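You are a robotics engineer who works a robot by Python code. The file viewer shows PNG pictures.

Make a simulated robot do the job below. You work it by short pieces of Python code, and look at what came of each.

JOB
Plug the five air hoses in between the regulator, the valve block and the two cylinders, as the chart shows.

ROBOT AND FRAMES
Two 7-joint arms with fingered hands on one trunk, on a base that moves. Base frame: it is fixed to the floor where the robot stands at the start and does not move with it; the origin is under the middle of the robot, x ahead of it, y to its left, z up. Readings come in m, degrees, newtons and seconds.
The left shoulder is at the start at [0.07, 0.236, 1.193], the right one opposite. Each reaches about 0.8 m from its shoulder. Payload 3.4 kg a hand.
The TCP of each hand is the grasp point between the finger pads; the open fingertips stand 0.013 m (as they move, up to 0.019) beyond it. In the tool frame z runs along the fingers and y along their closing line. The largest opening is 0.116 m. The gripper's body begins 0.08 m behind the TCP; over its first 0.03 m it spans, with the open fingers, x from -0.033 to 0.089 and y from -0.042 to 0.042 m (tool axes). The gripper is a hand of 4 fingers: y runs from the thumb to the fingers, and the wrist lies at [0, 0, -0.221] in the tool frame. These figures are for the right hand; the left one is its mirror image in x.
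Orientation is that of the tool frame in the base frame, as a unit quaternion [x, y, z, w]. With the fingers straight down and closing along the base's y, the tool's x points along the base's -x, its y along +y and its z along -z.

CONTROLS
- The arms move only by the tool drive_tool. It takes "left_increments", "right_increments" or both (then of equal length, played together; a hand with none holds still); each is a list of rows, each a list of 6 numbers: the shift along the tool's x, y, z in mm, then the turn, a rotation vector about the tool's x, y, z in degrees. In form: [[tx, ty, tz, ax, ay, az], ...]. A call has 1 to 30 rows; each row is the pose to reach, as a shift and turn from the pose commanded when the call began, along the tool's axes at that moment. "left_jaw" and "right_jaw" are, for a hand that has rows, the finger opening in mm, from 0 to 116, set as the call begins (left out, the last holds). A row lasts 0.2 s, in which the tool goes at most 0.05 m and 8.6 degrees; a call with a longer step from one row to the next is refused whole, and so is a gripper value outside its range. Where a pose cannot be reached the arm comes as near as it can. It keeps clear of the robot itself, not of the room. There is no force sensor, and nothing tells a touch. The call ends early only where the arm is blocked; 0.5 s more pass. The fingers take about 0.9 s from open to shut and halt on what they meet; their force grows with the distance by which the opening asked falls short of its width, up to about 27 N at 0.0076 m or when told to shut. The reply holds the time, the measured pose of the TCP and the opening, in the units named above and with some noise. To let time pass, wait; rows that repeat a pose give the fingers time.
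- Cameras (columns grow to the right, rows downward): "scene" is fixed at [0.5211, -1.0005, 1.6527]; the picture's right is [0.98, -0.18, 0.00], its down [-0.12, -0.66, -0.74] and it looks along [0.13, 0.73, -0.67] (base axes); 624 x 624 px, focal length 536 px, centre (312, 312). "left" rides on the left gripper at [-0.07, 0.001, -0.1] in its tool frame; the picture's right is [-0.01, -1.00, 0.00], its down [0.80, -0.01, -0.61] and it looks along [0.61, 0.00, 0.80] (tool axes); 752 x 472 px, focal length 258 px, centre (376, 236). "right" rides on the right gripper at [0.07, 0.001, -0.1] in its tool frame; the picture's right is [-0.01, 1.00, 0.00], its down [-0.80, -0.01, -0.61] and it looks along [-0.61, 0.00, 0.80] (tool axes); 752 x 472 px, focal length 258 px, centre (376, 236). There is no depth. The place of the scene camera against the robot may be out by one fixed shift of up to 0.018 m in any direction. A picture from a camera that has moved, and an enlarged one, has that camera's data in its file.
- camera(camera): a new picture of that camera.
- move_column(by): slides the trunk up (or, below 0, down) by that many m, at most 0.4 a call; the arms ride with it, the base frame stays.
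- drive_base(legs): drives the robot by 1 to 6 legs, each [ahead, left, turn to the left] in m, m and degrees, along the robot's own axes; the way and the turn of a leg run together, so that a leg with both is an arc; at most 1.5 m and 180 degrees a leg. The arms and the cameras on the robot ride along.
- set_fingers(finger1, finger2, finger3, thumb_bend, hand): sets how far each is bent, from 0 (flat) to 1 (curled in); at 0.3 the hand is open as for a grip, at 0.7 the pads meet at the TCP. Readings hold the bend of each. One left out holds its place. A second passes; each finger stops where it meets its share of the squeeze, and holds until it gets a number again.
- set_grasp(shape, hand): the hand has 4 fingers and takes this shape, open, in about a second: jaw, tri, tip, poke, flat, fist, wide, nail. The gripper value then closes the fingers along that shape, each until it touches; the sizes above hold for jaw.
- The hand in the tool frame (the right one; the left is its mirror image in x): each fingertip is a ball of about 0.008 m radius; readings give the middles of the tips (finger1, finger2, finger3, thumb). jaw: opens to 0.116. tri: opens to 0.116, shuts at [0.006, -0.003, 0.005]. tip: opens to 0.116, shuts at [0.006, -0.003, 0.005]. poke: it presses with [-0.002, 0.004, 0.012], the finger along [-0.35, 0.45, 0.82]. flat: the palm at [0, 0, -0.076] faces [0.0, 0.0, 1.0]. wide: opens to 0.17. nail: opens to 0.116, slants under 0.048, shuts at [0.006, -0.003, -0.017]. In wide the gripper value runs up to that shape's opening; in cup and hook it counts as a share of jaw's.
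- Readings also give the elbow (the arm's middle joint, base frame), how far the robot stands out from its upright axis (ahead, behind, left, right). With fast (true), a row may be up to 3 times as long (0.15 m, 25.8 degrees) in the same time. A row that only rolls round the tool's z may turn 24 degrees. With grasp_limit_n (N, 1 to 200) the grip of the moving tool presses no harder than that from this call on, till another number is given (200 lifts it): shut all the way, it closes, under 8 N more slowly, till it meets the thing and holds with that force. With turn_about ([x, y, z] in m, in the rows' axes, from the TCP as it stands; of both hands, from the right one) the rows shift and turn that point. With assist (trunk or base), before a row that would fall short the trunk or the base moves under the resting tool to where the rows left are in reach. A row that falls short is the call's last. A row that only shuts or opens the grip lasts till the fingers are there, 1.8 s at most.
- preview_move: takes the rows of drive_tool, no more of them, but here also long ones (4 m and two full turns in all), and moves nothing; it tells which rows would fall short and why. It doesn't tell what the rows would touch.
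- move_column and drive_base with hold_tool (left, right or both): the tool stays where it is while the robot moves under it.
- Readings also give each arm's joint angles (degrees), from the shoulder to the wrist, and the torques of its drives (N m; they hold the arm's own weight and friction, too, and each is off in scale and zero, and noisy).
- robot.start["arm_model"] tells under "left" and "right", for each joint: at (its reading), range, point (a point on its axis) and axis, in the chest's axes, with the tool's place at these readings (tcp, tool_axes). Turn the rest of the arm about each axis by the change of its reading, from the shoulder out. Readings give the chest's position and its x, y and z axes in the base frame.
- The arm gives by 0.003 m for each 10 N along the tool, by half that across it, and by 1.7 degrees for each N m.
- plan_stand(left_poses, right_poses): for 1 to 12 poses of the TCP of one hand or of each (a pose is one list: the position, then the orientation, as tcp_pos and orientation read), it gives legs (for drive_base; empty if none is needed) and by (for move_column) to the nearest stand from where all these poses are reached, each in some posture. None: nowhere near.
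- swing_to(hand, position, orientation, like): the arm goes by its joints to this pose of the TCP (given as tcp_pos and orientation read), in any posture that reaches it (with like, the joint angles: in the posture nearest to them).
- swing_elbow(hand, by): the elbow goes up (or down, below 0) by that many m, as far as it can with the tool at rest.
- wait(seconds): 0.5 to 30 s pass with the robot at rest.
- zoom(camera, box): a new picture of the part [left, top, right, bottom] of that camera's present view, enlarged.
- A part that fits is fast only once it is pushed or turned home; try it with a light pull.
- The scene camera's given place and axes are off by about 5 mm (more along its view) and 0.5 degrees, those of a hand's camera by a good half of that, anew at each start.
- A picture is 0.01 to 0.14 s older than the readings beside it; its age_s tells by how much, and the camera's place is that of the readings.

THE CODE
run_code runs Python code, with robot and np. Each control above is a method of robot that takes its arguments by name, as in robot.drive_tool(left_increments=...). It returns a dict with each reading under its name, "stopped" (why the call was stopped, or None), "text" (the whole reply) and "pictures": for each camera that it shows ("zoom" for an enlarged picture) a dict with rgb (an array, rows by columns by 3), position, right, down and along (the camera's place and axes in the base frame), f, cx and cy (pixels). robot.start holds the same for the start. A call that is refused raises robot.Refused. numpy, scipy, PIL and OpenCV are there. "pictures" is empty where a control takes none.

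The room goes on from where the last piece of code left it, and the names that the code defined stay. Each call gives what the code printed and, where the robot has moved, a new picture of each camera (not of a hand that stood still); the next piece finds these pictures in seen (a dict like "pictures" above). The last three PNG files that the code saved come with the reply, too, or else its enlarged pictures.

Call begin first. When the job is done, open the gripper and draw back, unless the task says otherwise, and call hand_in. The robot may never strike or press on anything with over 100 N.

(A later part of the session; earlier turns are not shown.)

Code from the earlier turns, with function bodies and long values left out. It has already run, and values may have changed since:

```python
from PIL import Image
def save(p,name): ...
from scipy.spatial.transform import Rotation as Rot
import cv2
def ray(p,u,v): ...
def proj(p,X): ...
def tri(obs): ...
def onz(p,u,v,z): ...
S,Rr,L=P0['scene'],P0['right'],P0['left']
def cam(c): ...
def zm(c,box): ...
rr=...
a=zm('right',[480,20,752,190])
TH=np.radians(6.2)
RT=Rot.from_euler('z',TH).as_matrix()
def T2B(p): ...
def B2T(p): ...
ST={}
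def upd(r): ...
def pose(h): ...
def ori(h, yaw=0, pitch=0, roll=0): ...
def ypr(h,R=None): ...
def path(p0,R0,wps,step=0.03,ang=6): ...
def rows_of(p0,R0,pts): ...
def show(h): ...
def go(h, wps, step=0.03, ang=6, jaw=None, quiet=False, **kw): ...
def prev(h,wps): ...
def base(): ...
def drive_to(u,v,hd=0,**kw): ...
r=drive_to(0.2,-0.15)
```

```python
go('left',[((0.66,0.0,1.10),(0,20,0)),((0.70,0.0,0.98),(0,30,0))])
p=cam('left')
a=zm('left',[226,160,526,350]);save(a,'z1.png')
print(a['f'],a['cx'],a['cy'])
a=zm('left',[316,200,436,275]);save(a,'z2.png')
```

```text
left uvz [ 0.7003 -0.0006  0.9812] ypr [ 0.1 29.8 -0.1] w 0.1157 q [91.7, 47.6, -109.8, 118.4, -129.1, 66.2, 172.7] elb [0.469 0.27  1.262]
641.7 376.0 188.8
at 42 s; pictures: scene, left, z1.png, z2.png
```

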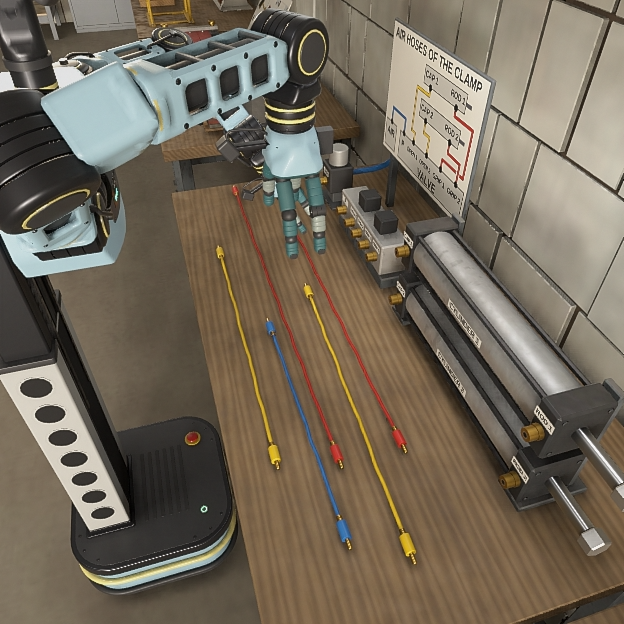

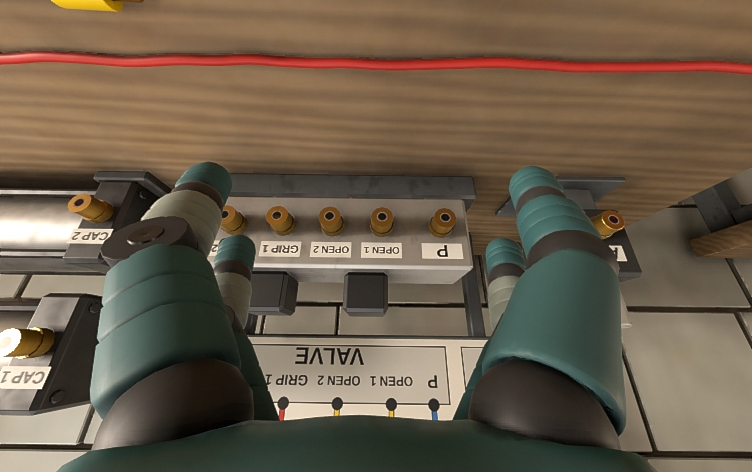

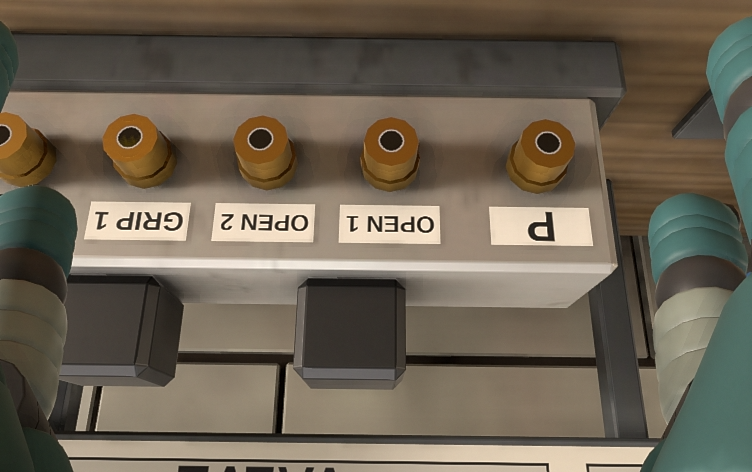

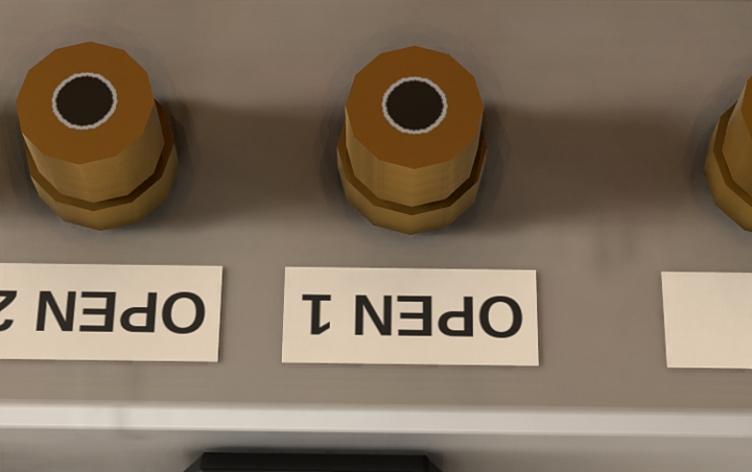

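```python
def onu(p,a,b,u):
    o,d=ray(p,a,b);o=B2T(o);d=B2T(d);return o+d*(u-o[0])/d[0]
PORT={}
for n,(a,b),(c,d) in [('AIR',(615,219),(320,180.5)),('P',(446,216),(339.5,211)),('OPEN1',(382,215),(347,222.5)),('OPEN2',(329,214.5),(353,234)),('GRIP1',(276,214),(361,245.5)),('GRIP2',(225,213),(369,257.5)),('CAP2',(80,203),(391,300)),('CAP1',(8,343),(397,252))]:
    X,e=tri([(p,a,b),(S,c,d)]);PORT[n]=B2T(X);print(n,PORT[n],e)
PORT['ROD1']=onu(S,525,434.5,0.811);PORT['ROD2']=onu(S,503,481.5,0.811);print(PORT['ROD1'],PORT['ROD2'])
def zoomat(c,p,X,half=None,mm=22):
    uv=proj(p,T2B(X)); z=(T2B(X)-p['position'])@p['along']
    H,W=p['rgb'].shape[:2]
    if z<0.03 or not(8<uv[0]<W-8 and 8<uv[1]<H-8): return None
    hh=half or max(H/12,p['f']*mm/1000/z)
    hw=hh*W/H
    x0=np.clip(uv[0]-hw,0,W-2*hw);y0=np.clip(uv[1]-hh,0,H-2*hh)
    return zm(c,[x0,y0,x0+2*hw,y0+2*hh])
def findhole(z,X,tolmm=9):
    uv=proj(z,T2B(X)); dep=(T2B(X)-z['position'])@z['along']; s=z['f']/dep/1000
    im=z['rgb'].astype(np.float32); g=cv2.GaussianBlur(im,(0,0),1.0)
    R=g[...,0]
    best=None
    for th in (50,65,80,100,130):
        m=(R<th).astype(np.uint8)
        cs,_=cv2.findContours(m,cv2.RETR_LIST,cv2.CHAIN_APPROX_NONE)
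        for c in cs:
            if len(c)<15: continue
            (cx,cy),(a,b),an=cv2.fitEllipse(c); A=cv2.contourArea(c)
            if not(6.0*s<max(a,b)<13*s) or min(a,b)<2*s: continue
            if np.hypot(cx-uv[0],cy-uv[1])>tolmm*s: continue
            if R[int(np.clip(cy,0,R.shape[0]-1)),int(np.clip(cx,0,R.shape[1]-1))]>th: continue
            t=np.radians(an);q=c[:,0,:]-[cx,cy];x=q@[np.cos(t),np.sin(t)]/(a/2);y=q@[-np.sin(t),np.cos(t)]/(b/2)
            err=np.std(np.hypot(x,y))
            if err<0.06 and (best is None or err<best[0]): best=(err,cx,cy,a/s,b/s)
    return best
OBS=[]
def crop(z,uv,r=90,mark=None):
    im=cv2.copyMakeBorder(np.ascontiguousarray(z['rgb']),r,r,r,r,cv2.BORDER_CONSTANT)
    x,y=int(round(uv[0])),int(round(uv[1])); x=np.clip(x,0,z['rgb'].shape[1]-1); y=np.clip(y,0,z['rgb'].shape[0]-1)
    t=im[y:y+2*r,x:x+2*r].copy()
    if mark is not None: cv2.drawMarker(t,(int(round(mark[0]-x+r)),int(round(mark[1]-y+r))),(0,255,0),cv2.MARKER_CROSS,10,1)
    return t
def survey(c,names,tag=0,tolmm=9):
    p=cam(c);tiles=[]
    for n in names:
        z=zoomat(c,p,PORT[n])
        if z is None: continue
        b=findhole(z,PORT[n],tolmm)
        t=crop(z,proj(z,T2B(PORT[n])),60,None if b is None else b[1:3])
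        cv2.putText(t,n,(2,12),0,0.4,(255,255,0));tiles.append(t)
        if b is not None:
            OBS.append(dict(c=c,n=n,tag=tag,cam={k:v for k,v in z.items() if k!='rgb'},uv=np.array(b[1:3])+0.5,size=b[3:]))
    return tiles
def sheet(rowsl,name):
    n=max(len(r) for r in rowsl);h,w=[r for r in rowsl if r][0][0].shape[:2]
    im=np.vstack([np.hstack(r+[np.zeros((h,w,3),np.uint8)]*(n-len(r))) for r in rowsl]);Image.fromarray(im).save(name)
LN=['AIR','P','OPEN1','OPEN2','GRIP1','GRIP2','CAP2','CAP1']
rowsl=[survey('left',LN,1)]
for i,w in enumerate([((0.72,0.15,0.97),(0,25,0)),((0.72,0.12,0.97),(-30,20,0)),((0.74,0.08,0.97),(0,0,0)),((0.70,0.1,0.93),(-10,35,-20))]):
    if not go('left',[w]): break
    rowsl.append(survey('left',LN,2+i))
sheet(rowsl,'s.png')
```

```text
AIR [0.8196 0.2403 0.9133] [0.2, 0.2]
P [0.8193 0.0714 0.9137] [1.3, 1.3]
OPEN1 [0.8167 0.0083 0.9167] [3.0, 3.0]
OPEN2 [ 0.8139 -0.0432  0.9176] [2.2, 2.2]
GRIP1 [ 0.8149 -0.0943  0.9178] [2.7, 2.7]
GRIP2 [ 0.8156 -0.1436  0.9175] [3.1, 3.1]
CAP2 [ 0.8121 -0.2838  0.9089] [1.6, 1.6]
CAP1 [ 0.8121 -0.2836  1.0333] [1.0, 1.0]
[ 0.811  -0.7245  1.0359] [ 0.811  -0.7237  0.9126]
left uvz [0.7204 0.1496 0.9683] ypr [-0.4 25.2  0.3] w 0.1157 q [93.1, 67.7, -111.4, 110.5, -116.5, 55.2, 142.3] elb [0.39  0.327 1.262]
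left uvz [0.7212 0.1199 0.9709] ypr [-29.8  20.   -0.4] w 0.1157 q [92.0, 64.3, -108.9, 102.8, -96.4, 53.3, 100.2] elb [0.409 0.315 1.268]
left uvz [0.7417 0.0792 0.9709] ypr [ 0.1  0.1 -0.1] w 0.1157 q [91.6, 40.9, -106.8, 80.3, -86.0, 74.5, 128.6] elb [0.494 0.241 1.274]
left uvz [0.6992 0.0998 0.9293] ypr [-10.   34.9 -19.5] w 0.1157 q [78.0, 73.8, -108.0, 108.3, -98.0, 24.0, 107.4] elb [0.365 0.336 1.246]
at 51 s; pictures: scene, left, s.png
```

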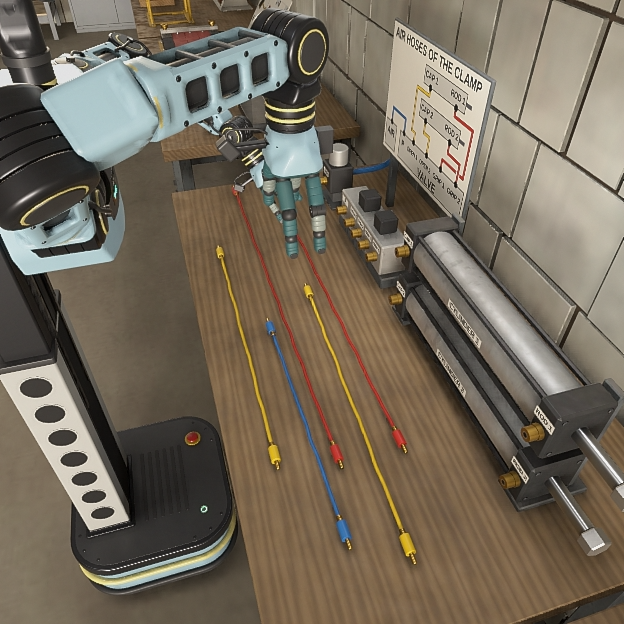

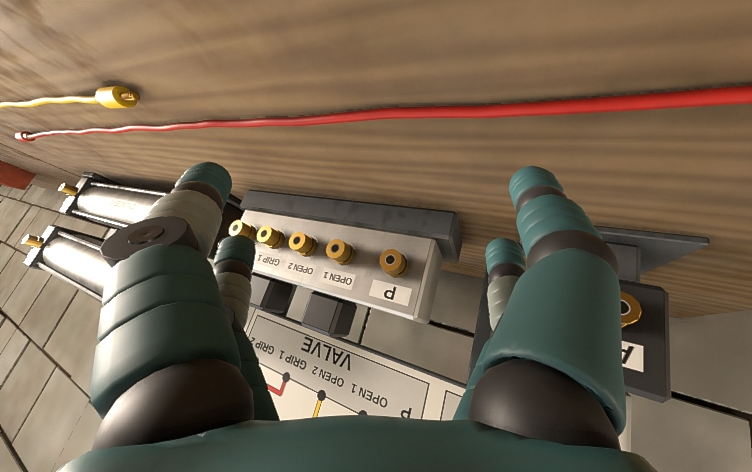

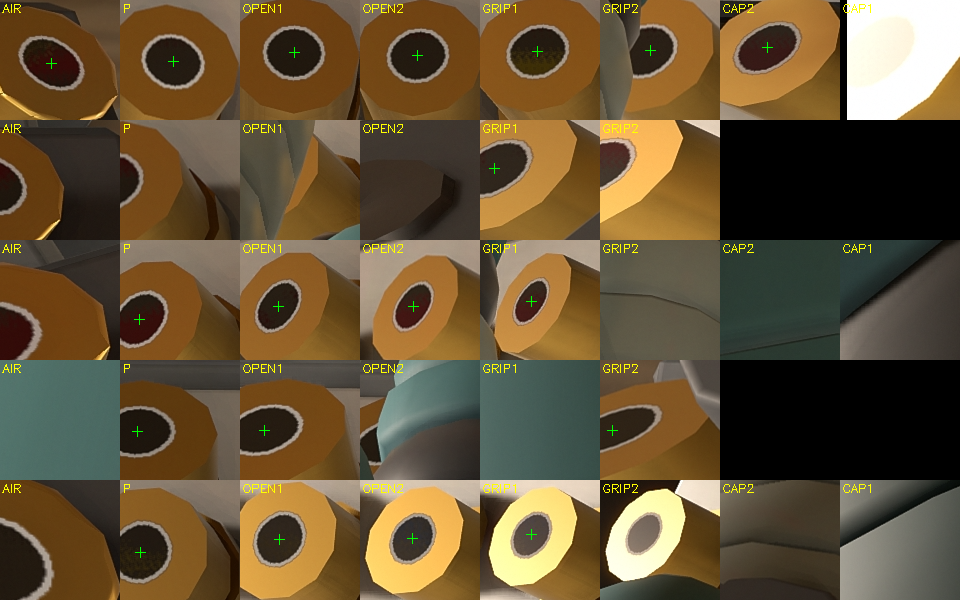

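```python
from scipy.optimize import least_squares
CAL={'left':np.zeros(6),'right':np.zeros(6),'scene':np.zeros(6)}
def corr(p,k):
    M=np.array([p['right'],p['down'],p['along']]).T
    U,_,V=np.linalg.svd(M);M=U@V
    M2=M@Rot.from_rotvec(k[3:]).as_matrix()
    q=dict(p);q['position']=np.array(p['position'])+M@k[:3];q['right'],q['down'],q['along']=M2.T
    return q
def bundle(obs,cams=('left','right'),verbose=True,viewsig=0.0007):
    names=sorted({o['n'] for o in obs}); tags=sorted({o['tag'] for o in obs})
    x0=np.concatenate([np.concatenate([PORT[n] for n in names]),np.concatenate([CAL[c] for c in cams]),np.zeros(6*len(tags))])
    n3=3*len(names);nc=6*len(cams)
    def f(x,raw=False):
        res=[]
        for o in obs:
            X=T2B(x[3*names.index(o['n']):][:3]);k=x[n3+6*cams.index(o['c']):][:6]
            kv=x[n3+nc+6*tags.index(o['tag']):][:6]
            q=corr(o['cam'],k+kv);dep=(X-q['position'])@q['along']
            res+=list((proj(q,X)-o['uv'])*dep/q['f']/0.0002)
        if raw: return np.array(res).reshape(-1,2)*0.2
        for i,c in enumerate(cams):
            k=x[n3+6*i:][:6];res+=list(k[:3]/(0.01 if c=='scene' else 0.003))+list(k[3:]/np.radians(0.5 if c=='scene' else 0.3))
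        kv=x[n3+nc:].reshape(-1,6);res+=list((kv[:,:3]/viewsig).ravel())+list((kv[:,3:]/np.radians(0.12)).ravel())
        res+=list((x[:n3]-x0[:n3])/0.02)
        return np.array(res)
    s=least_squares(f,x0,loss='soft_l1',f_scale=2.0,x_scale=0.001)
    x=s.x
    for i,n in enumerate(names): PORT[n]=x[3*i:3*i+3]
    for i,c in enumerate(cams): CAL[c]=x[n3+6*i:][:6]
    if verbose:
        for n in names: print(n,PORT[n],sum(o['n']==n for o in obs))
        for c in cams: print(c,CAL[c][:3]*1000,np.degrees(CAL[c][3:]))
        r=f(x,True);print('rms mm',r.std(),'max',np.abs(r).max())
        kv=x[n3+nc:].reshape(-1,6);print('view',(kv[:,:3]*1000).std(0),np.degrees(kv[:,3:]).std(0))
    return x
bundle(OBS)
_survey=survey
def survey(c,names,tag=0,tolmm=12):
    p=corr(cam(c),CAL[c]);tiles=[]
    for n in names:
        z0=zoomat(c,p,PORT[n])
        if z0 is None: continue
        z=corr(z0,CAL[c])
        b=findhole(z,PORT[n],tolmm)
        t=crop(z,proj(z,T2B(PORT[n])),60,None if b is None else b[1:3])
        cv2.putText(t,n,(2,12),0,0.4,(255,255,0));tiles.append(t)
        if b is not None:
            OBS.append(dict(c=c,n=n,tag=tag,cam={k:v for k,v in z0.items() if k!='rgb'},uv=np.array(b[1:3])+0.5,size=b[3:]))
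    return tiles
rowsl=[]
for i,w in enumerate([((0.72,0.22,0.98),(0,20,0)),((0.74,0.22,0.98),(-40,5,0)),((0.70,0.08,1.02),(20,15,0)),((0.70,0.15,1.0),(-60,20,0))]):
    if not go('left',[w]): break
    rowsl.append(survey('left',LN,10+i))
go('left',[((0.6,0.2,1.12),(0,0,0))])
sheet(rowsl,'s.png');bundle(OBS);print(np.array([o['size'] for o in OBS]).max(1).round(1))
```

```text
AIR [0.8237 0.2357 0.9121] 1
CAP2 [ 0.8145 -0.2807  0.906 ] 1
GRIP1 [ 0.8156 -0.0926  0.9161] 4
GRIP2 [ 0.8148 -0.1408  0.9165] 2
OPEN1 [0.8154 0.0068 0.9163] 4
OPEN2 [ 0.8155 -0.043   0.9162] 3
P [0.8154 0.0665 0.9164] 4
left [-0.4142 -1.244   7.7084] [-0.1301  0.1427 -0.0341]
right [0. 0. 0.] [ 0.  0. -0.]
rms mm 0.027534121423974125 max 0.0683105207843912
view [0.1701 0.3636 0.2002] [0.0388 0.0375 0.0322]
left uvz [0.7198 0.2187 0.9784] ypr [-0.3 20.1 -0.2] w 0.1157 q [91.0, 73.2, -106.2, 101.8, -104.0, 57.4, 122.9] elb [0.369 0.337 1.267]
left uvz [0.74   0.2227 0.9806] ypr [-39.8   5.2  -0. ] w 0.1157 q [88.6, 58.5, -101.8, 77.3, -85.9, 72.3, 67.9] elb [0.432 0.297 1.269]
left uvz [0.7    0.0792 1.0206] ypr [20.2 15.  -0.1] w 0.1157 q [93.5, 54.4, -101.1, 109.6, -105.7, 77.9, 167.6] elb [0.448 0.29  1.283]
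left uvz [0.6998 0.1506 0.9984] ypr [-60.2  19.9   0.2] w 0.1157 q [85.8, 70.5, -96.5, 98.4, -81.5, 63.2, 54.1] elb [0.383 0.333 1.261]
left uvz [0.6012 0.1996 1.1212] ypr [ 0.1  0.1 -0. ] w 0.1157 q [99.5, 80.5, -87.8, 115.1, -83.6, 99.8, 125.0] elb [0.336 0.35  1.29 ]
AIR [0.8139 0.2271 0.9159] 3
CAP2 [ 0.8143 -0.2806  0.9056] 1
GRIP1 [ 0.8151 -0.0914  0.9157] 7
GRIP2 [ 0.8149 -0.1403  0.9159] 4
OPEN1 [0.8147 0.0079 0.9158] 7
OPEN2 [ 0.8149 -0.0418  0.9157] 5
P [0.8145 0.0676 0.9158] 7
left [ 0.9809 -1.6281  7.5229] [-0.0295  0.078  -0.1503]
right [-0. -0.  0.] [-0.  0.  0.]
rms mm 0.05134086895930837 max 0.1815766174324812
view [0.2679 0.3892 0.2514] [0.0491 0.0509 0.0353]
[11.9 10.8  8.9 10.3  8.9  8.  10.3 10.2  8.9  8.7  8.8  9.  10.9 11.2 12.5  9.   8.7  8.4  8.6  9.  10.6 11.   8.9  8.9 10.7 10.2 11.1 12.9 12.2
 10.2 10.1  8.4  8.4  8.4]
at 65 s; pictures: scene, left, s.png
```

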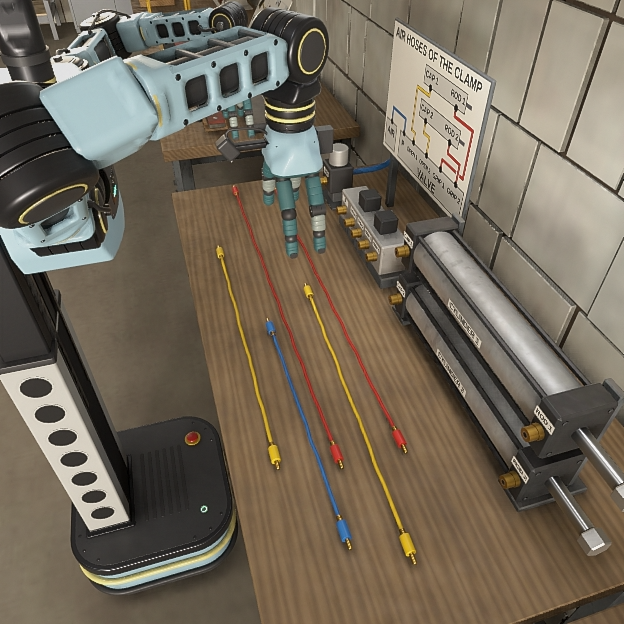

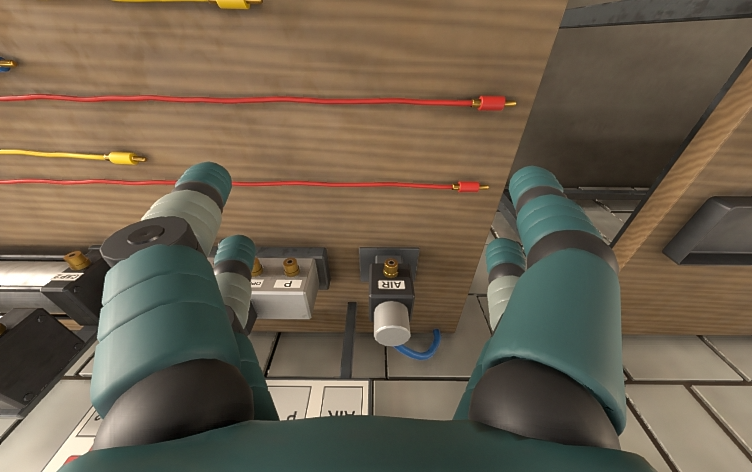

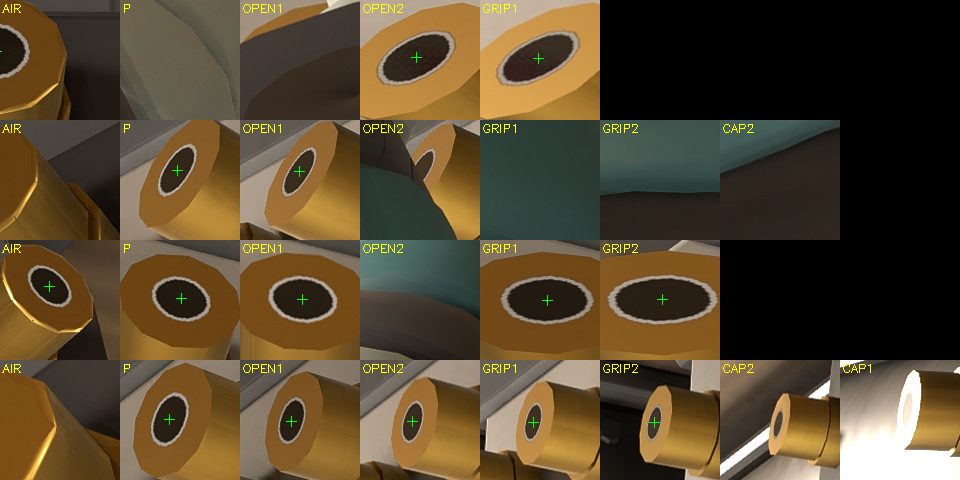

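```python
PORT['CAP1']=np.array([0.815,-0.2806,1.032]);PORT['ROD1']=np.array([0.816,-0.722,1.032]);PORT['ROD2']=np.array([0.816,-0.722,0.906])
RN=['P','OPEN1','OPEN2','GRIP1','GRIP2','CAP2','CAP1','ROD2','ROD1']
rowsl=[]
for i,w in enumerate([((0.66,-0.40,1.08),(0,15,0)),((0.70,-0.30,0.99),(0,30,0)),((0.70,-0.28,0.98),(45,15,0)),((0.73,-0.17,0.98),(0,5,0)),((0.70,-0.2,1.06),(15,40,15)),((0.68,-0.5,1.05),(-15,30,0)),((0.68,-0.66,1.0),(-10,30,0)),((0.66,-0.70,1.08),(0,30,20))]):
    if not go('right',[w]): break
    rowsl.append(survey('right',RN,20+i))
sheet(rowsl,'s.png');bundle(OBS);
```

```text
right uvz [ 0.6608 -0.401   1.0779] ypr [-0.1 15.   0. ] w 0.1158 q [-30.8, 134.2, 24.3, 121.8, -76.9, 50.4, 144.1] elb [ 0.394 -0.579  1.436]
OFF 0.0352 4.0
time_s: 69.7
left_tcp_pos: [0.5761, 0.2633, 1.1214]
left_orientation: [0.999, 0.054, 0.0, 0.0]
left_width: 0.1157
left_shape: jaw
left_bend: [0.3, 0.3, 0.3, 0.3]
left_fingertips: [[-0.0194, 0.0657, 0.0045], [0.0189, 0.0658, 0.0052], [0.019, -0.0669, 0.0051], [-0.0189, -0.0657, 0.0039]]
left_joint angles: [99.6, 80.5, -87.7, 115.2, -83.5, 99.9, 125.0]
left_joint torques: [6.48, -1.06, 5.12, -0.27, 0.1, 0.12, 0.18]
left_elbow: [0.2959, 0.3835, 1.2867]
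right_tcp_pos: [0.7223, -0.2494, 1.012]
right_orientation: [-0.054, 0.973, 0.013, 0.225]
right_width: 0.1158
right_shape: jaw
right_bend: [0.3, 0.
right uvz [ 0.6911 -0.3259  1.012 ] ypr [ 0.1 26.   0.1] w 0.1158 q [-65.7, 133.8, 51.3, 121.1, -114.8, 57.3, 172.9] elb [ 0.463 -0.572  1.343]
AIR [0.8142 0.2272 0.9162] 3
CAP2 [ 0.8159 -0.2825  0.9057] 2
GRIP1 [ 0.8156 -0.0915  0.9162] 8
GRIP2 [ 0.8159 -0.141   0.9161] 5
OPEN1 [0.8152 0.0079 0.9162] 8
OPEN2 [ 0.8153 -0.0419  0.9162] 6
P [0.8149 0.0677 0.9162] 8
ROD1 [ 0.8172 -0.7198  1.0288] 1
ROD2 [ 0.8176 -0.7204  0.9055] 1
left [ 1.0994 -1.1288  7.4397] [-0.0305  0.0768 -0.2052]
right [ 1.1257 -4.0691 -1.4901] [ 0.2318  0.184  -0.1388]
rms mm 0.05102930066166901 max 0.25841375152883983
view [0.2705 0.3643 0.2606] [0.0471 0.0548 0.0357]
at 70 s; pictures: scene, right, s.png
```

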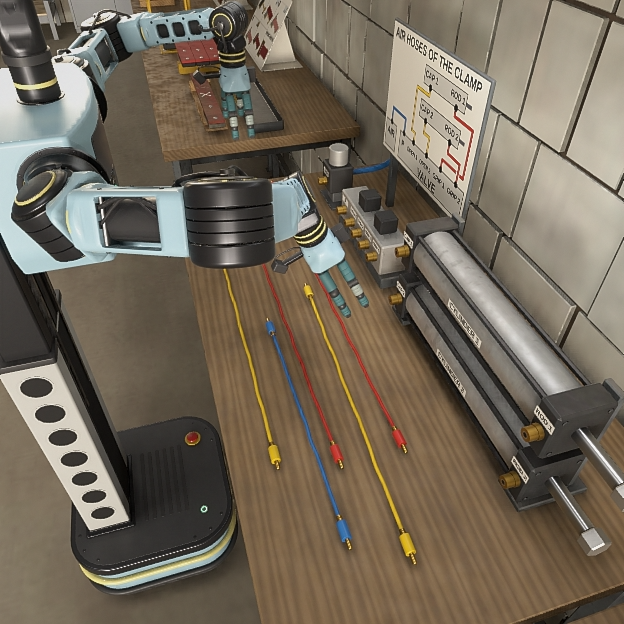

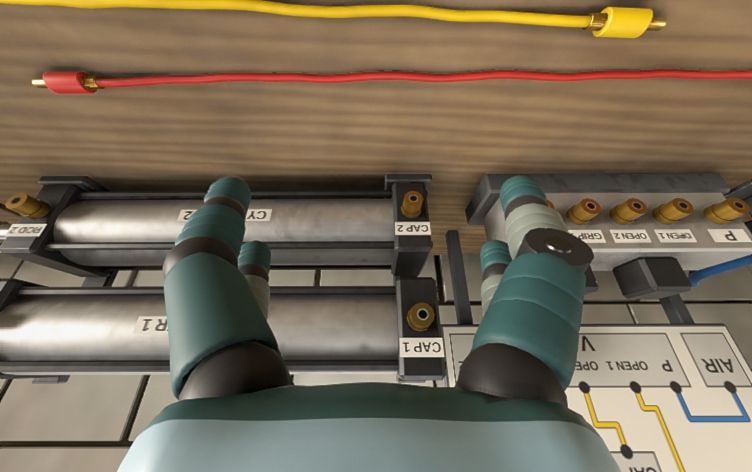

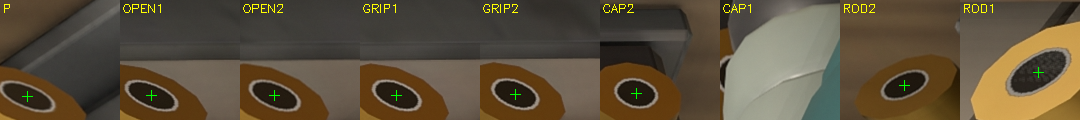

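```python
AM=robot.start['arm_model']
def fk(h,q,full=False):
    m=AM[h];R=np.eye(3);t=np.zeros(3);pts=[]
    for i in range(7):
        a=np.array(m['axis'][i]);a=a/np.linalg.norm(a);p=np.array(m['point'][i])
        pts.append(R@p+t)
        Ri=Rot.from_rotvec(a*np.radians(q[i]-m['at'][i])).as_matrix()
        t=t+R@(p-Ri@p);R=R@Ri
    P=R@np.array(m['tcp'])+t;O=R@np.array(m['tool_axes']).T
    return (P,O,pts) if full else (P,O)
def chest(b=None):
    if b is None: return np.array(ST['chest position']),np.array(ST['chest axes']).T
    return T2B([b[0],b[1],b[3]]),RT@Rot.from_euler('z',b[2],degrees=True).as_matrix()
def ik(h,p,o,q0,b=None,w=0.002):
    c,C=chest(b);Pt=C.T@(T2B(p)-c);Ot=C.T@ori(h,*o)
    lo,hi=np.array(AM[h]['range']).T;q0=np.clip(np.array(q0,float),lo+1,hi-1)
    def f(q):
        P,O=fk(h,q);return np.concatenate([(P-Pt)*1000,Rot.from_matrix(Ot.T@O).as_rotvec()*300,(q-q0)*w])
    s=least_squares(f,q0,bounds=(lo,hi));e=np.linalg.norm(s.fun[:6])
    return s.x.round(0),round(e,1),B2T(c+C@fk(h,s.x,True)[2][3]).round(3)
for h in('left','right'):
    P,O=fk(h,ST[h+'_joint angles']);c,C=chest();print(c+C@P,ST[h+'_tcp_pos'])
go('right',[((0.62,-0.45,1.12),(0,10,0)),((0.55,-0.5,1.15),(0,0,0))])
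print(ik('right',(0.55,-0.5,1.15),(0,0,0),[99,80,-88,115,-83,100,125]))
print(ik('right',(0.55,-0.5,1.15),(0,0,0),[99,80,88,115,83,100,-125]))
print(ik('right',(0.55,-0.5,1.15),(0,0,0),[99,80,-88,115,83,-100,-55]))
```

```text
[0.5725 0.2634 1.1236] [0.5761, 0.2633, 1.1214]
[ 0.7199 -0.2491  1.0158] [0.7223, -0.2494, 1.012]
right uvz [ 0.5524 -0.5017  1.1493] ypr [0.2 0.1 0.1] w 0.1158 q [-22.8, 92.3, 41.2, 125.5, -77.3, 103.4, 128.3] elb [ 0.302 -0.662  1.294]
(array([103.,  88., -84., 125., -79., 105., 129.]), np.float64(0.0), array([ 0.306, -0.662,  1.288]))
(array([ 86., -23.,  68., 113.,  85., 115.,  -0.]), np.float64(76.2), array([ 0.529, -0.306,  1.267]))
(array([ 103.,   88.,  -84.,  125.,  101., -105.,  -51.]), np.float64(0.0), array([ 0.306, -0.662,  1.288]))
at 73 s; pictures: scene, right
```

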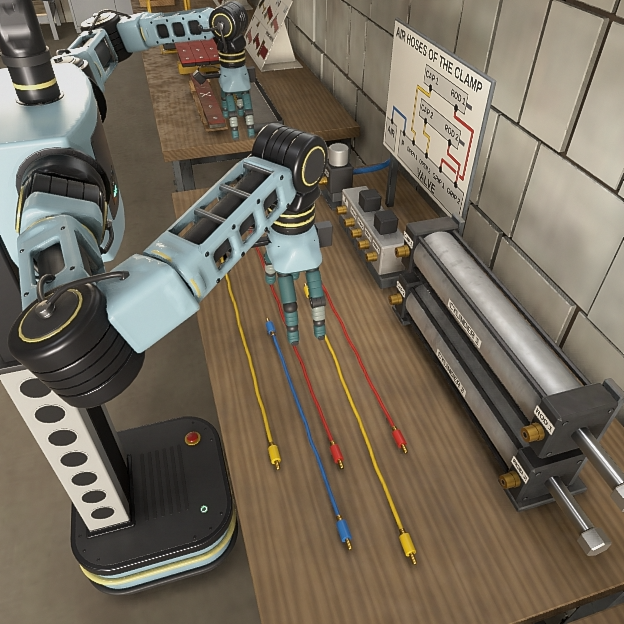

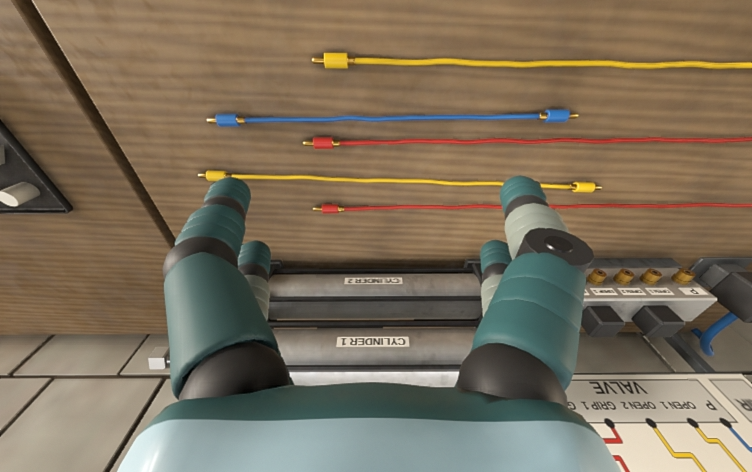

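```python
def swing(h,p,o,like=None):
    a=dict(hand=h,position=[float(x) for x in T2B(p)],orientation=[float(x) for x in Rot.from_matrix(ori(h,*o)).as_quat()])
    if like is not None: a['like']=[float(x) for x in like]
    r=upd(robot.swing_to(**a));show(h);return r
swing('right',(0.55,-0.5,1.15),(0,0,0),[103,88,-84,125,-79,105,129])
rowsl=[]
for i,w in enumerate([((0.68,-0.40,1.08),(0,15,0)),((0.70,-0.30,0.99),(10,25,0)),((0.70,-0.30,0.98),(45,15,0)),((0.73,-0.17,0.98),(20,5,0)),((0.70,-0.25,1.08),(25,35,15)),((0.68,-0.5,1.05),(-15,30,0)),((0.68,-0.66,1.0),(-10,30,0)),((0.66,-0.70,1.08),(0,30,20))]):
    if not go('right',[w]): break
    rowsl.append(survey('right',RN,30+i))
sheet(rowsl,'s.png');bundle(OBS);
```

```text
right uvz [ 0.5499 -0.4996  1.1493] ypr [-0.  -0.  -0.1] w 0.1158 q [-45.6, 91.9, 64.9, 125.8, -77.5, 104.6, 129.3] elb [ 0.303 -0.663  1.29 ]
right uvz [ 0.6795 -0.4005  1.0809] ypr [ 0.2 14.7  0.2] w 0.1158 q [-49.7, 122.2, 48.5, 116.9, -86.4, 66.6, 143.6] elb [ 0.41  -0.611  1.36 ]
right uvz [ 0.7005 -0.3008  0.992 ] ypr [ 9.9 25.5 -0.3] w 0.1158 q [-63.9, 141.3, 45.8, 116.7, -112.2, 47.7, 166.9] elb [ 0.483 -0.543  1.352]
right uvz [ 0.7015 -0.2998  0.9787] ypr [45.  15.   0.5] w 0.1158 q [-67.4, 141.2, 47.8, 104.1, -81.3, 45.1, 102.8] elb [ 0.485 -0.543  1.34 ]
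OFF 0.1137 23.1
time_s: 83.9
left_tcp_pos: [0.5763, 0.2639, 1.1212]
left_orientation: [0.999, 0.054, 0.0, 0.0]
left_width: 0.1157
left_shape: jaw
left_bend: [0.3, 0.3, 0.3, 0.3]
left_fingertips: [[-0.0194, 0.0657, 0.0045], [0.0189, 0.0658, 0.0052], [0.019, -0.0669, 0.0051], [-0.0189, -0.0657, 0.0039]]
left_joint angles: [98.3, 80.3, -85.1, 114.9, -83.2, 101.2, 125.1]
left_joint torques: [6.81, -0.37, 5.04, -0.02, 0.09, 0.07, 0.17]
left_elbow: [0.3, 0.3824, 1.2815]
right_tcp_pos: [0.7322, -0.2032, 0.98]
right_orientation: [-0.401, 0.908, 0.053, 0.105]
right_width: 0.1158
right_shape: jaw
right_bend: [0.3, 0.3,
right uvz [ 0.706  -0.2811  0.98  ] ypr [41.4 13.5  0.7] w 0.1158 q [-66.2, 146.4, 47.1, 101.8, -78.1, 45.5, 107.5] elb [ 0.494 -0.522  1.35 ]
AIR [0.8143 0.2275 0.9161] 3
CAP1 [ 0.8153 -0.2841  1.0302] 1
CAP2 [ 0.818  -0.2839  0.9047] 5
GRIP1 [ 0.8166 -0.0915  0.9158] 10
GRIP2 [ 0.8171 -0.1411  0.9156] 8
OPEN1 [0.8158 0.0082 0.9159] 11
OPEN2 [ 0.8162 -0.0416  0.9159] 8
P [0.8154 0.068  0.916 ] 10
ROD1 [ 0.8162 -0.7248  1.0329] 2
ROD2 [ 0.8171 -0.7264  0.9085] 2
left [ 1.1065 -1.1161  7.8224] [-0.0247  0.1673 -0.2705]
right [-0.4142 -2.9685 -5.3473] [ 0.1631  0.0273 -0.2786]
rms mm 0.04719959411501156 max 0.27431443148366125
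view [0.3246 0.3266 0.3172] [0.0429 0.0526 0.0441]
at 84 s; pictures: scene, right, s.png
```

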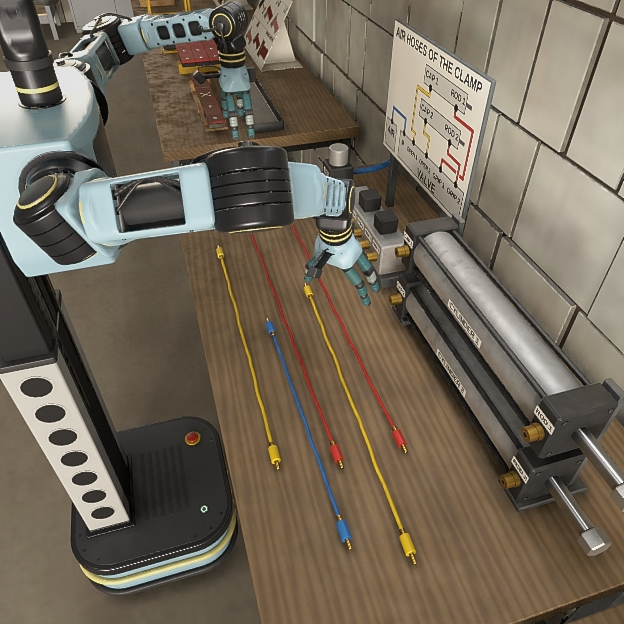

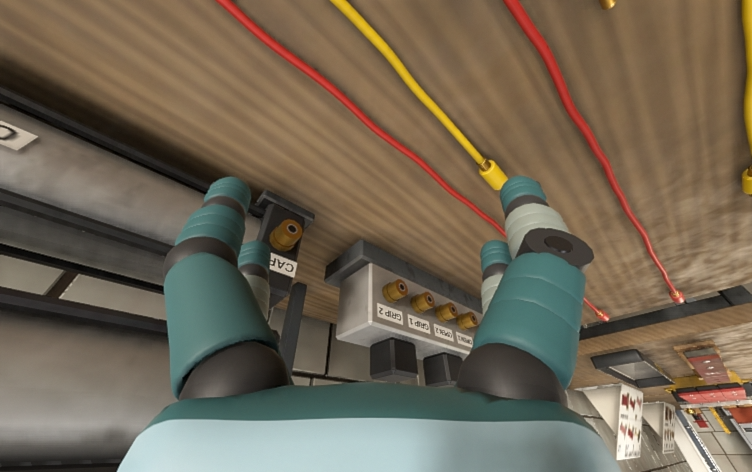

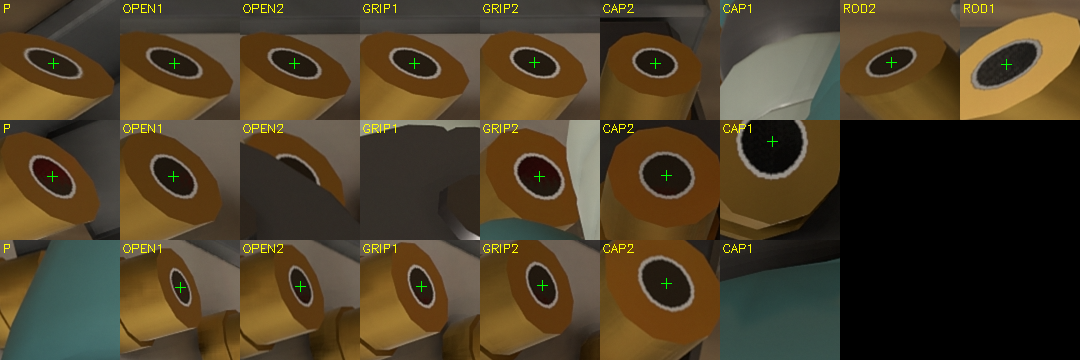

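```python
go('right',[((0.64,-0.40,1.10),(15,5,0)),((0.55,-0.48,1.2),(0,0,0))])
q,e,el=ik('right',(0.6,-0.35,1.18),(20,0,0),[99,60,-88,115,-83,100,125]);print(q,e,el)
r=swing('right',(0.6,-0.35,1.18),(20,0,0),q);print(r['text'][:300])
```

```text
right uvz [ 0.5469 -0.4795  1.1977] ypr [-0.   0.2 -0. ] w 0.1158 q [-11.7, 101.9, 36.9, 123.4, -66.2, 103.2, 131.6] elb [ 0.305 -0.656  1.335]
[105.  55. -83. 115. -74. 104. 132.] 0.0 [ 0.44  -0.597  1.321]
right uvz [ 0.5998 -0.3511  1.18  ] ypr [19.9 -0.1 -0.1] w 0.1158 q [106.5, 55.3, -83.4, 115.5, -72.5, 103.9, 133.1] elb [ 0.44  -0.598  1.326]
time_s: 91.1
left_tcp_pos: [0.5762, 0.2635, 1.1213]
left_orientation: [0.999, 0.054, 0.0, 0.0]
left_width: 0.1157
left_shape: jaw
left_bend: [0.3, 0.3, 0.3, 0.3]
left_fingertips: [[-0.0194, 0.0657, 0.0045], [0.0189, 0.0658, 0.0052], [0.019, -0.0669, 0.0051], [-0.0189, -0.0657, 0.0039]]
left_joint an
at 91 s; pictures: scene, right
```

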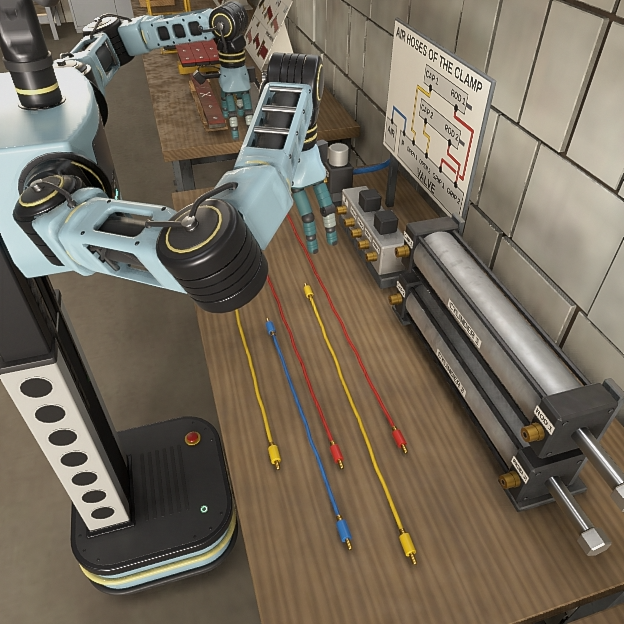

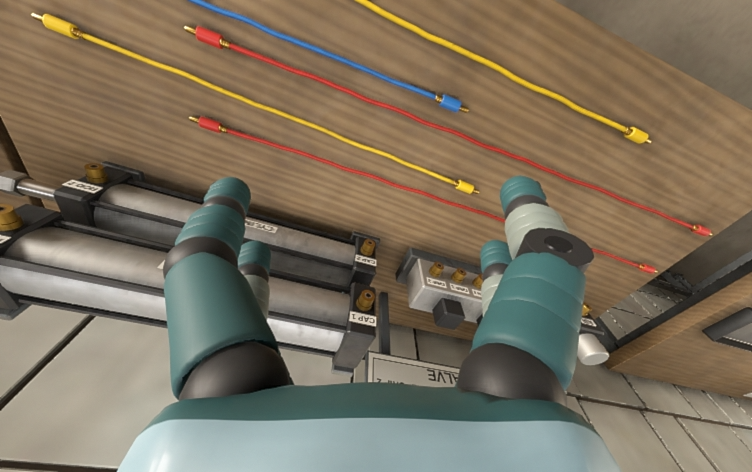

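```python
rowsl=[]
for i,w in enumerate([((0.73,-0.17,0.99),(20,5,0)),((0.70,-0.25,1.08),(25,30,15)),((0.72,-0.30,1.10),(30,10,-15)),((0.68,-0.56,1.05),(-25,25,0)),((0.70,-0.66,0.99),(-10,25,0)),((0.68,-0.70,1.10),(0,25,20)),((0.68,-0.74,1.02),(25,15,20))]):
    if not go('right',[w]): break
    rowsl.append(survey('right',RN,40+i))
sheet(rowsl,'s.png');bundle(OBS);
```

```text
right uvz [ 0.7286 -0.1695  0.9905] ypr [20.2  4.9  0. ] w 0.1158 q [86.5, 14.5, -95.2, 76.0, -95.2, 79.5, 132.4] elb [ 0.541 -0.434  1.248]
right uvz [ 0.7018 -0.2493  1.0815] ypr [25.2 30.2 14.7] w 0.1158 q [87.6, 54.8, -87.5, 115.0, -96.1, 58.0, 122.7] elb [ 0.452 -0.595  1.26 ]
right uvz [ 0.7211 -0.2995  1.0988] ypr [ 29.6  10.1 -14.6] w 0.1158 q [99.4, 37.5, -93.7, 102.1, -100.1, 90.6, 126.1] elb [ 0.502 -0.535  1.305]
right uvz [ 0.6803 -0.5585  1.0515] ypr [-24.7  25.1  -0.1] w 0.1158 q [90.4, 84.8, -93.6, 117.5, -113.5, 74.3, 151.4] elb [ 0.323 -0.659  1.27 ]
right uvz [ 0.6977 -0.664   0.9868] ypr [-10.   25.2   0. ] w 0.1158 q [82.3, 88.0, -96.5, 96.1, -101.6, 52.2, 112.9] elb [ 0.305 -0.662  1.262]
right uvz [ 0.6824 -0.702   1.0972] ypr [ 0.  24.9 20.3] w 0.1158 q [88.7, 87.7, -85.6, 70.8, -63.8, 76.2, 66.2] elb [ 0.309 -0.662  1.272]
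OFF 0.0132 2.5
time_s: 105.8
left_tcp_pos: [0.5748, 0.2613, 1.1225]
left_orientation: [0.999, 0.054, 0.0, 0.0]
left_width: 0.1157
left_shape: jaw
left_bend: [0.3, 0.3, 0.3, 0.3]
left_fingertips: [[-0.0194, 0.0657, 0.0045], [0.0189, 0.0658, 0.0052], [0.019, -0.0669, 0.0051], [-0.0189, -0.0657, 0.0039]]
left_joint angles: [95.7, 80.3, -82.6, 115.0, -83.6, 101.3, 125.1]
left_joint torques: [6.12, -1.02, 4.98, -0.46, 0.08, 0.02, 0.13]
left_elbow: [0.2972, 0.3802, 1.2818]
right_tcp_pos: [0.7533, -0.655, 1.0307]
right_orientation: [-0.266, 0.939, 0.199, 0.088]
right_width: 0.1158
right_shape: jaw
right_bend: [0.3,
right uvz [ 0.6782 -0.7325  1.0307] ypr [22.7 15.7 19.9] w 0.1158 q [84.2, 55.6, -89.5, 13.3, -64.2, 97.5, 23.1] elb [ 0.447 -0.601  1.254]
AIR [0.8145 0.2274 0.916 ] 3
CAP1 [ 0.8181 -0.2837  1.0297] 5
CAP2 [ 0.8177 -0.2839  0.9048] 8
GRIP1 [ 0.8166 -0.0917  0.9158] 13
GRIP2 [ 0.817  -0.1414  0.9157] 12
OPEN1 [0.8159 0.0079 0.9159] 13
OPEN2 [ 0.8162 -0.0419  0.9159] 11
P [0.8156 0.0677 0.9159] 13
ROD1 [ 0.8203 -0.7293  1.0302] 5
ROD2 [ 0.82   -0.7294  0.9051] 5
left [ 1.0259 -1.1075  7.8   ] [-0.0356  0.1474 -0.257 ]
right [ 0.0458 -2.5812 -4.6397] [ 0.2002  0.0428 -0.2822]
rms mm 0.04410481327547128 max 0.31703845299439726
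view [0.443  0.3433 0.3984] [0.0497 0.0468 0.0435]
at 106 s; pictures: scene, right, s.png
```

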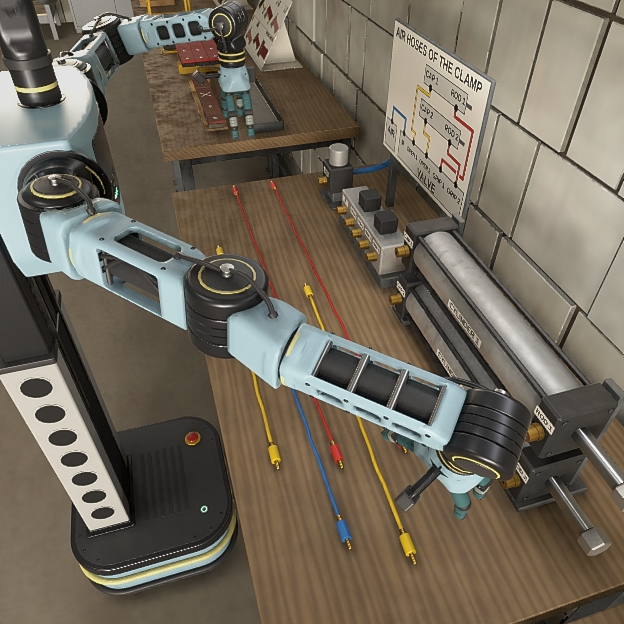

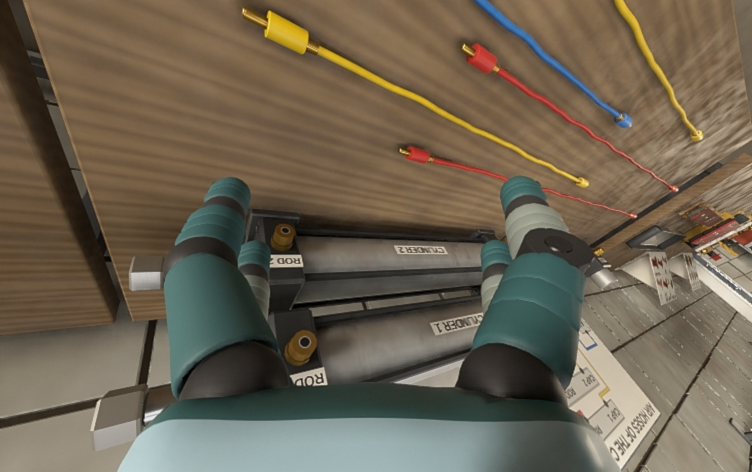

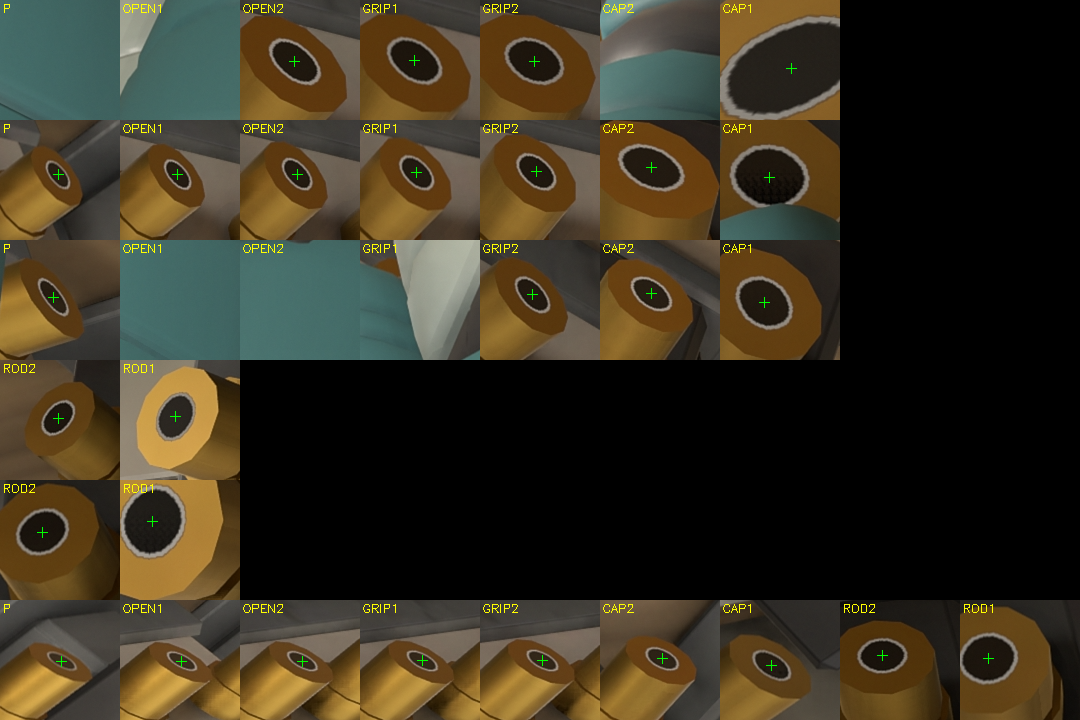

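```python
go('right',[((0.66,-0.6,1.08),(0,10,0)),((0.66,-0.58,0.98),(0,0,0))])
p=corr(cam('right'),CAL['right'])
X=np.array([0.709,-0.586,0.863])
za=corr(zoomat('right',p,X,mm=25),CAL['right']);save(za,'z1.png')
go('right',[((0.72,-0.55,0.96),(0,-25,0))])
p=corr(cam('right'),CAL['right'])
zb=corr(zoomat('right',p,X,mm=25),CAL['right']);save(zb,'z2.png')
go('right',[((0.5,-0.45,1.12),(0,0,0))])
t=survey('scene',list(PORT),100,tolmm=25);sheet([t],'s.png')
```

```text
right uvz [ 0.6575 -0.5806  0.9791] ypr [-0.1 -0.4 -0.2] w 0.1158 q [81.6, 75.6, -91.8, 93.7, -92.9, 80.3, 108.7] elb [ 0.365 -0.649  1.258]
right uvz [ 0.7225 -0.5497  0.9613] ypr [  0.3 -24.6   0.6] w 0.1158 q [81.0, 29.6, -97.6, 25.2, -83.8, 102.1, 85.4] elb [ 0.517 -0.498  1.225]
right uvz [ 0.5015 -0.4467  1.1187] ypr [ 0.1 -0.  -0.8] w 0.1158 q [98.0, 89.7, -80.7, 141.0, -76.9, 101.4, 142.6] elb [ 0.299 -0.665  1.276]
at 113 s; pictures: scene, right, z1.png, z2.png, s.png
```

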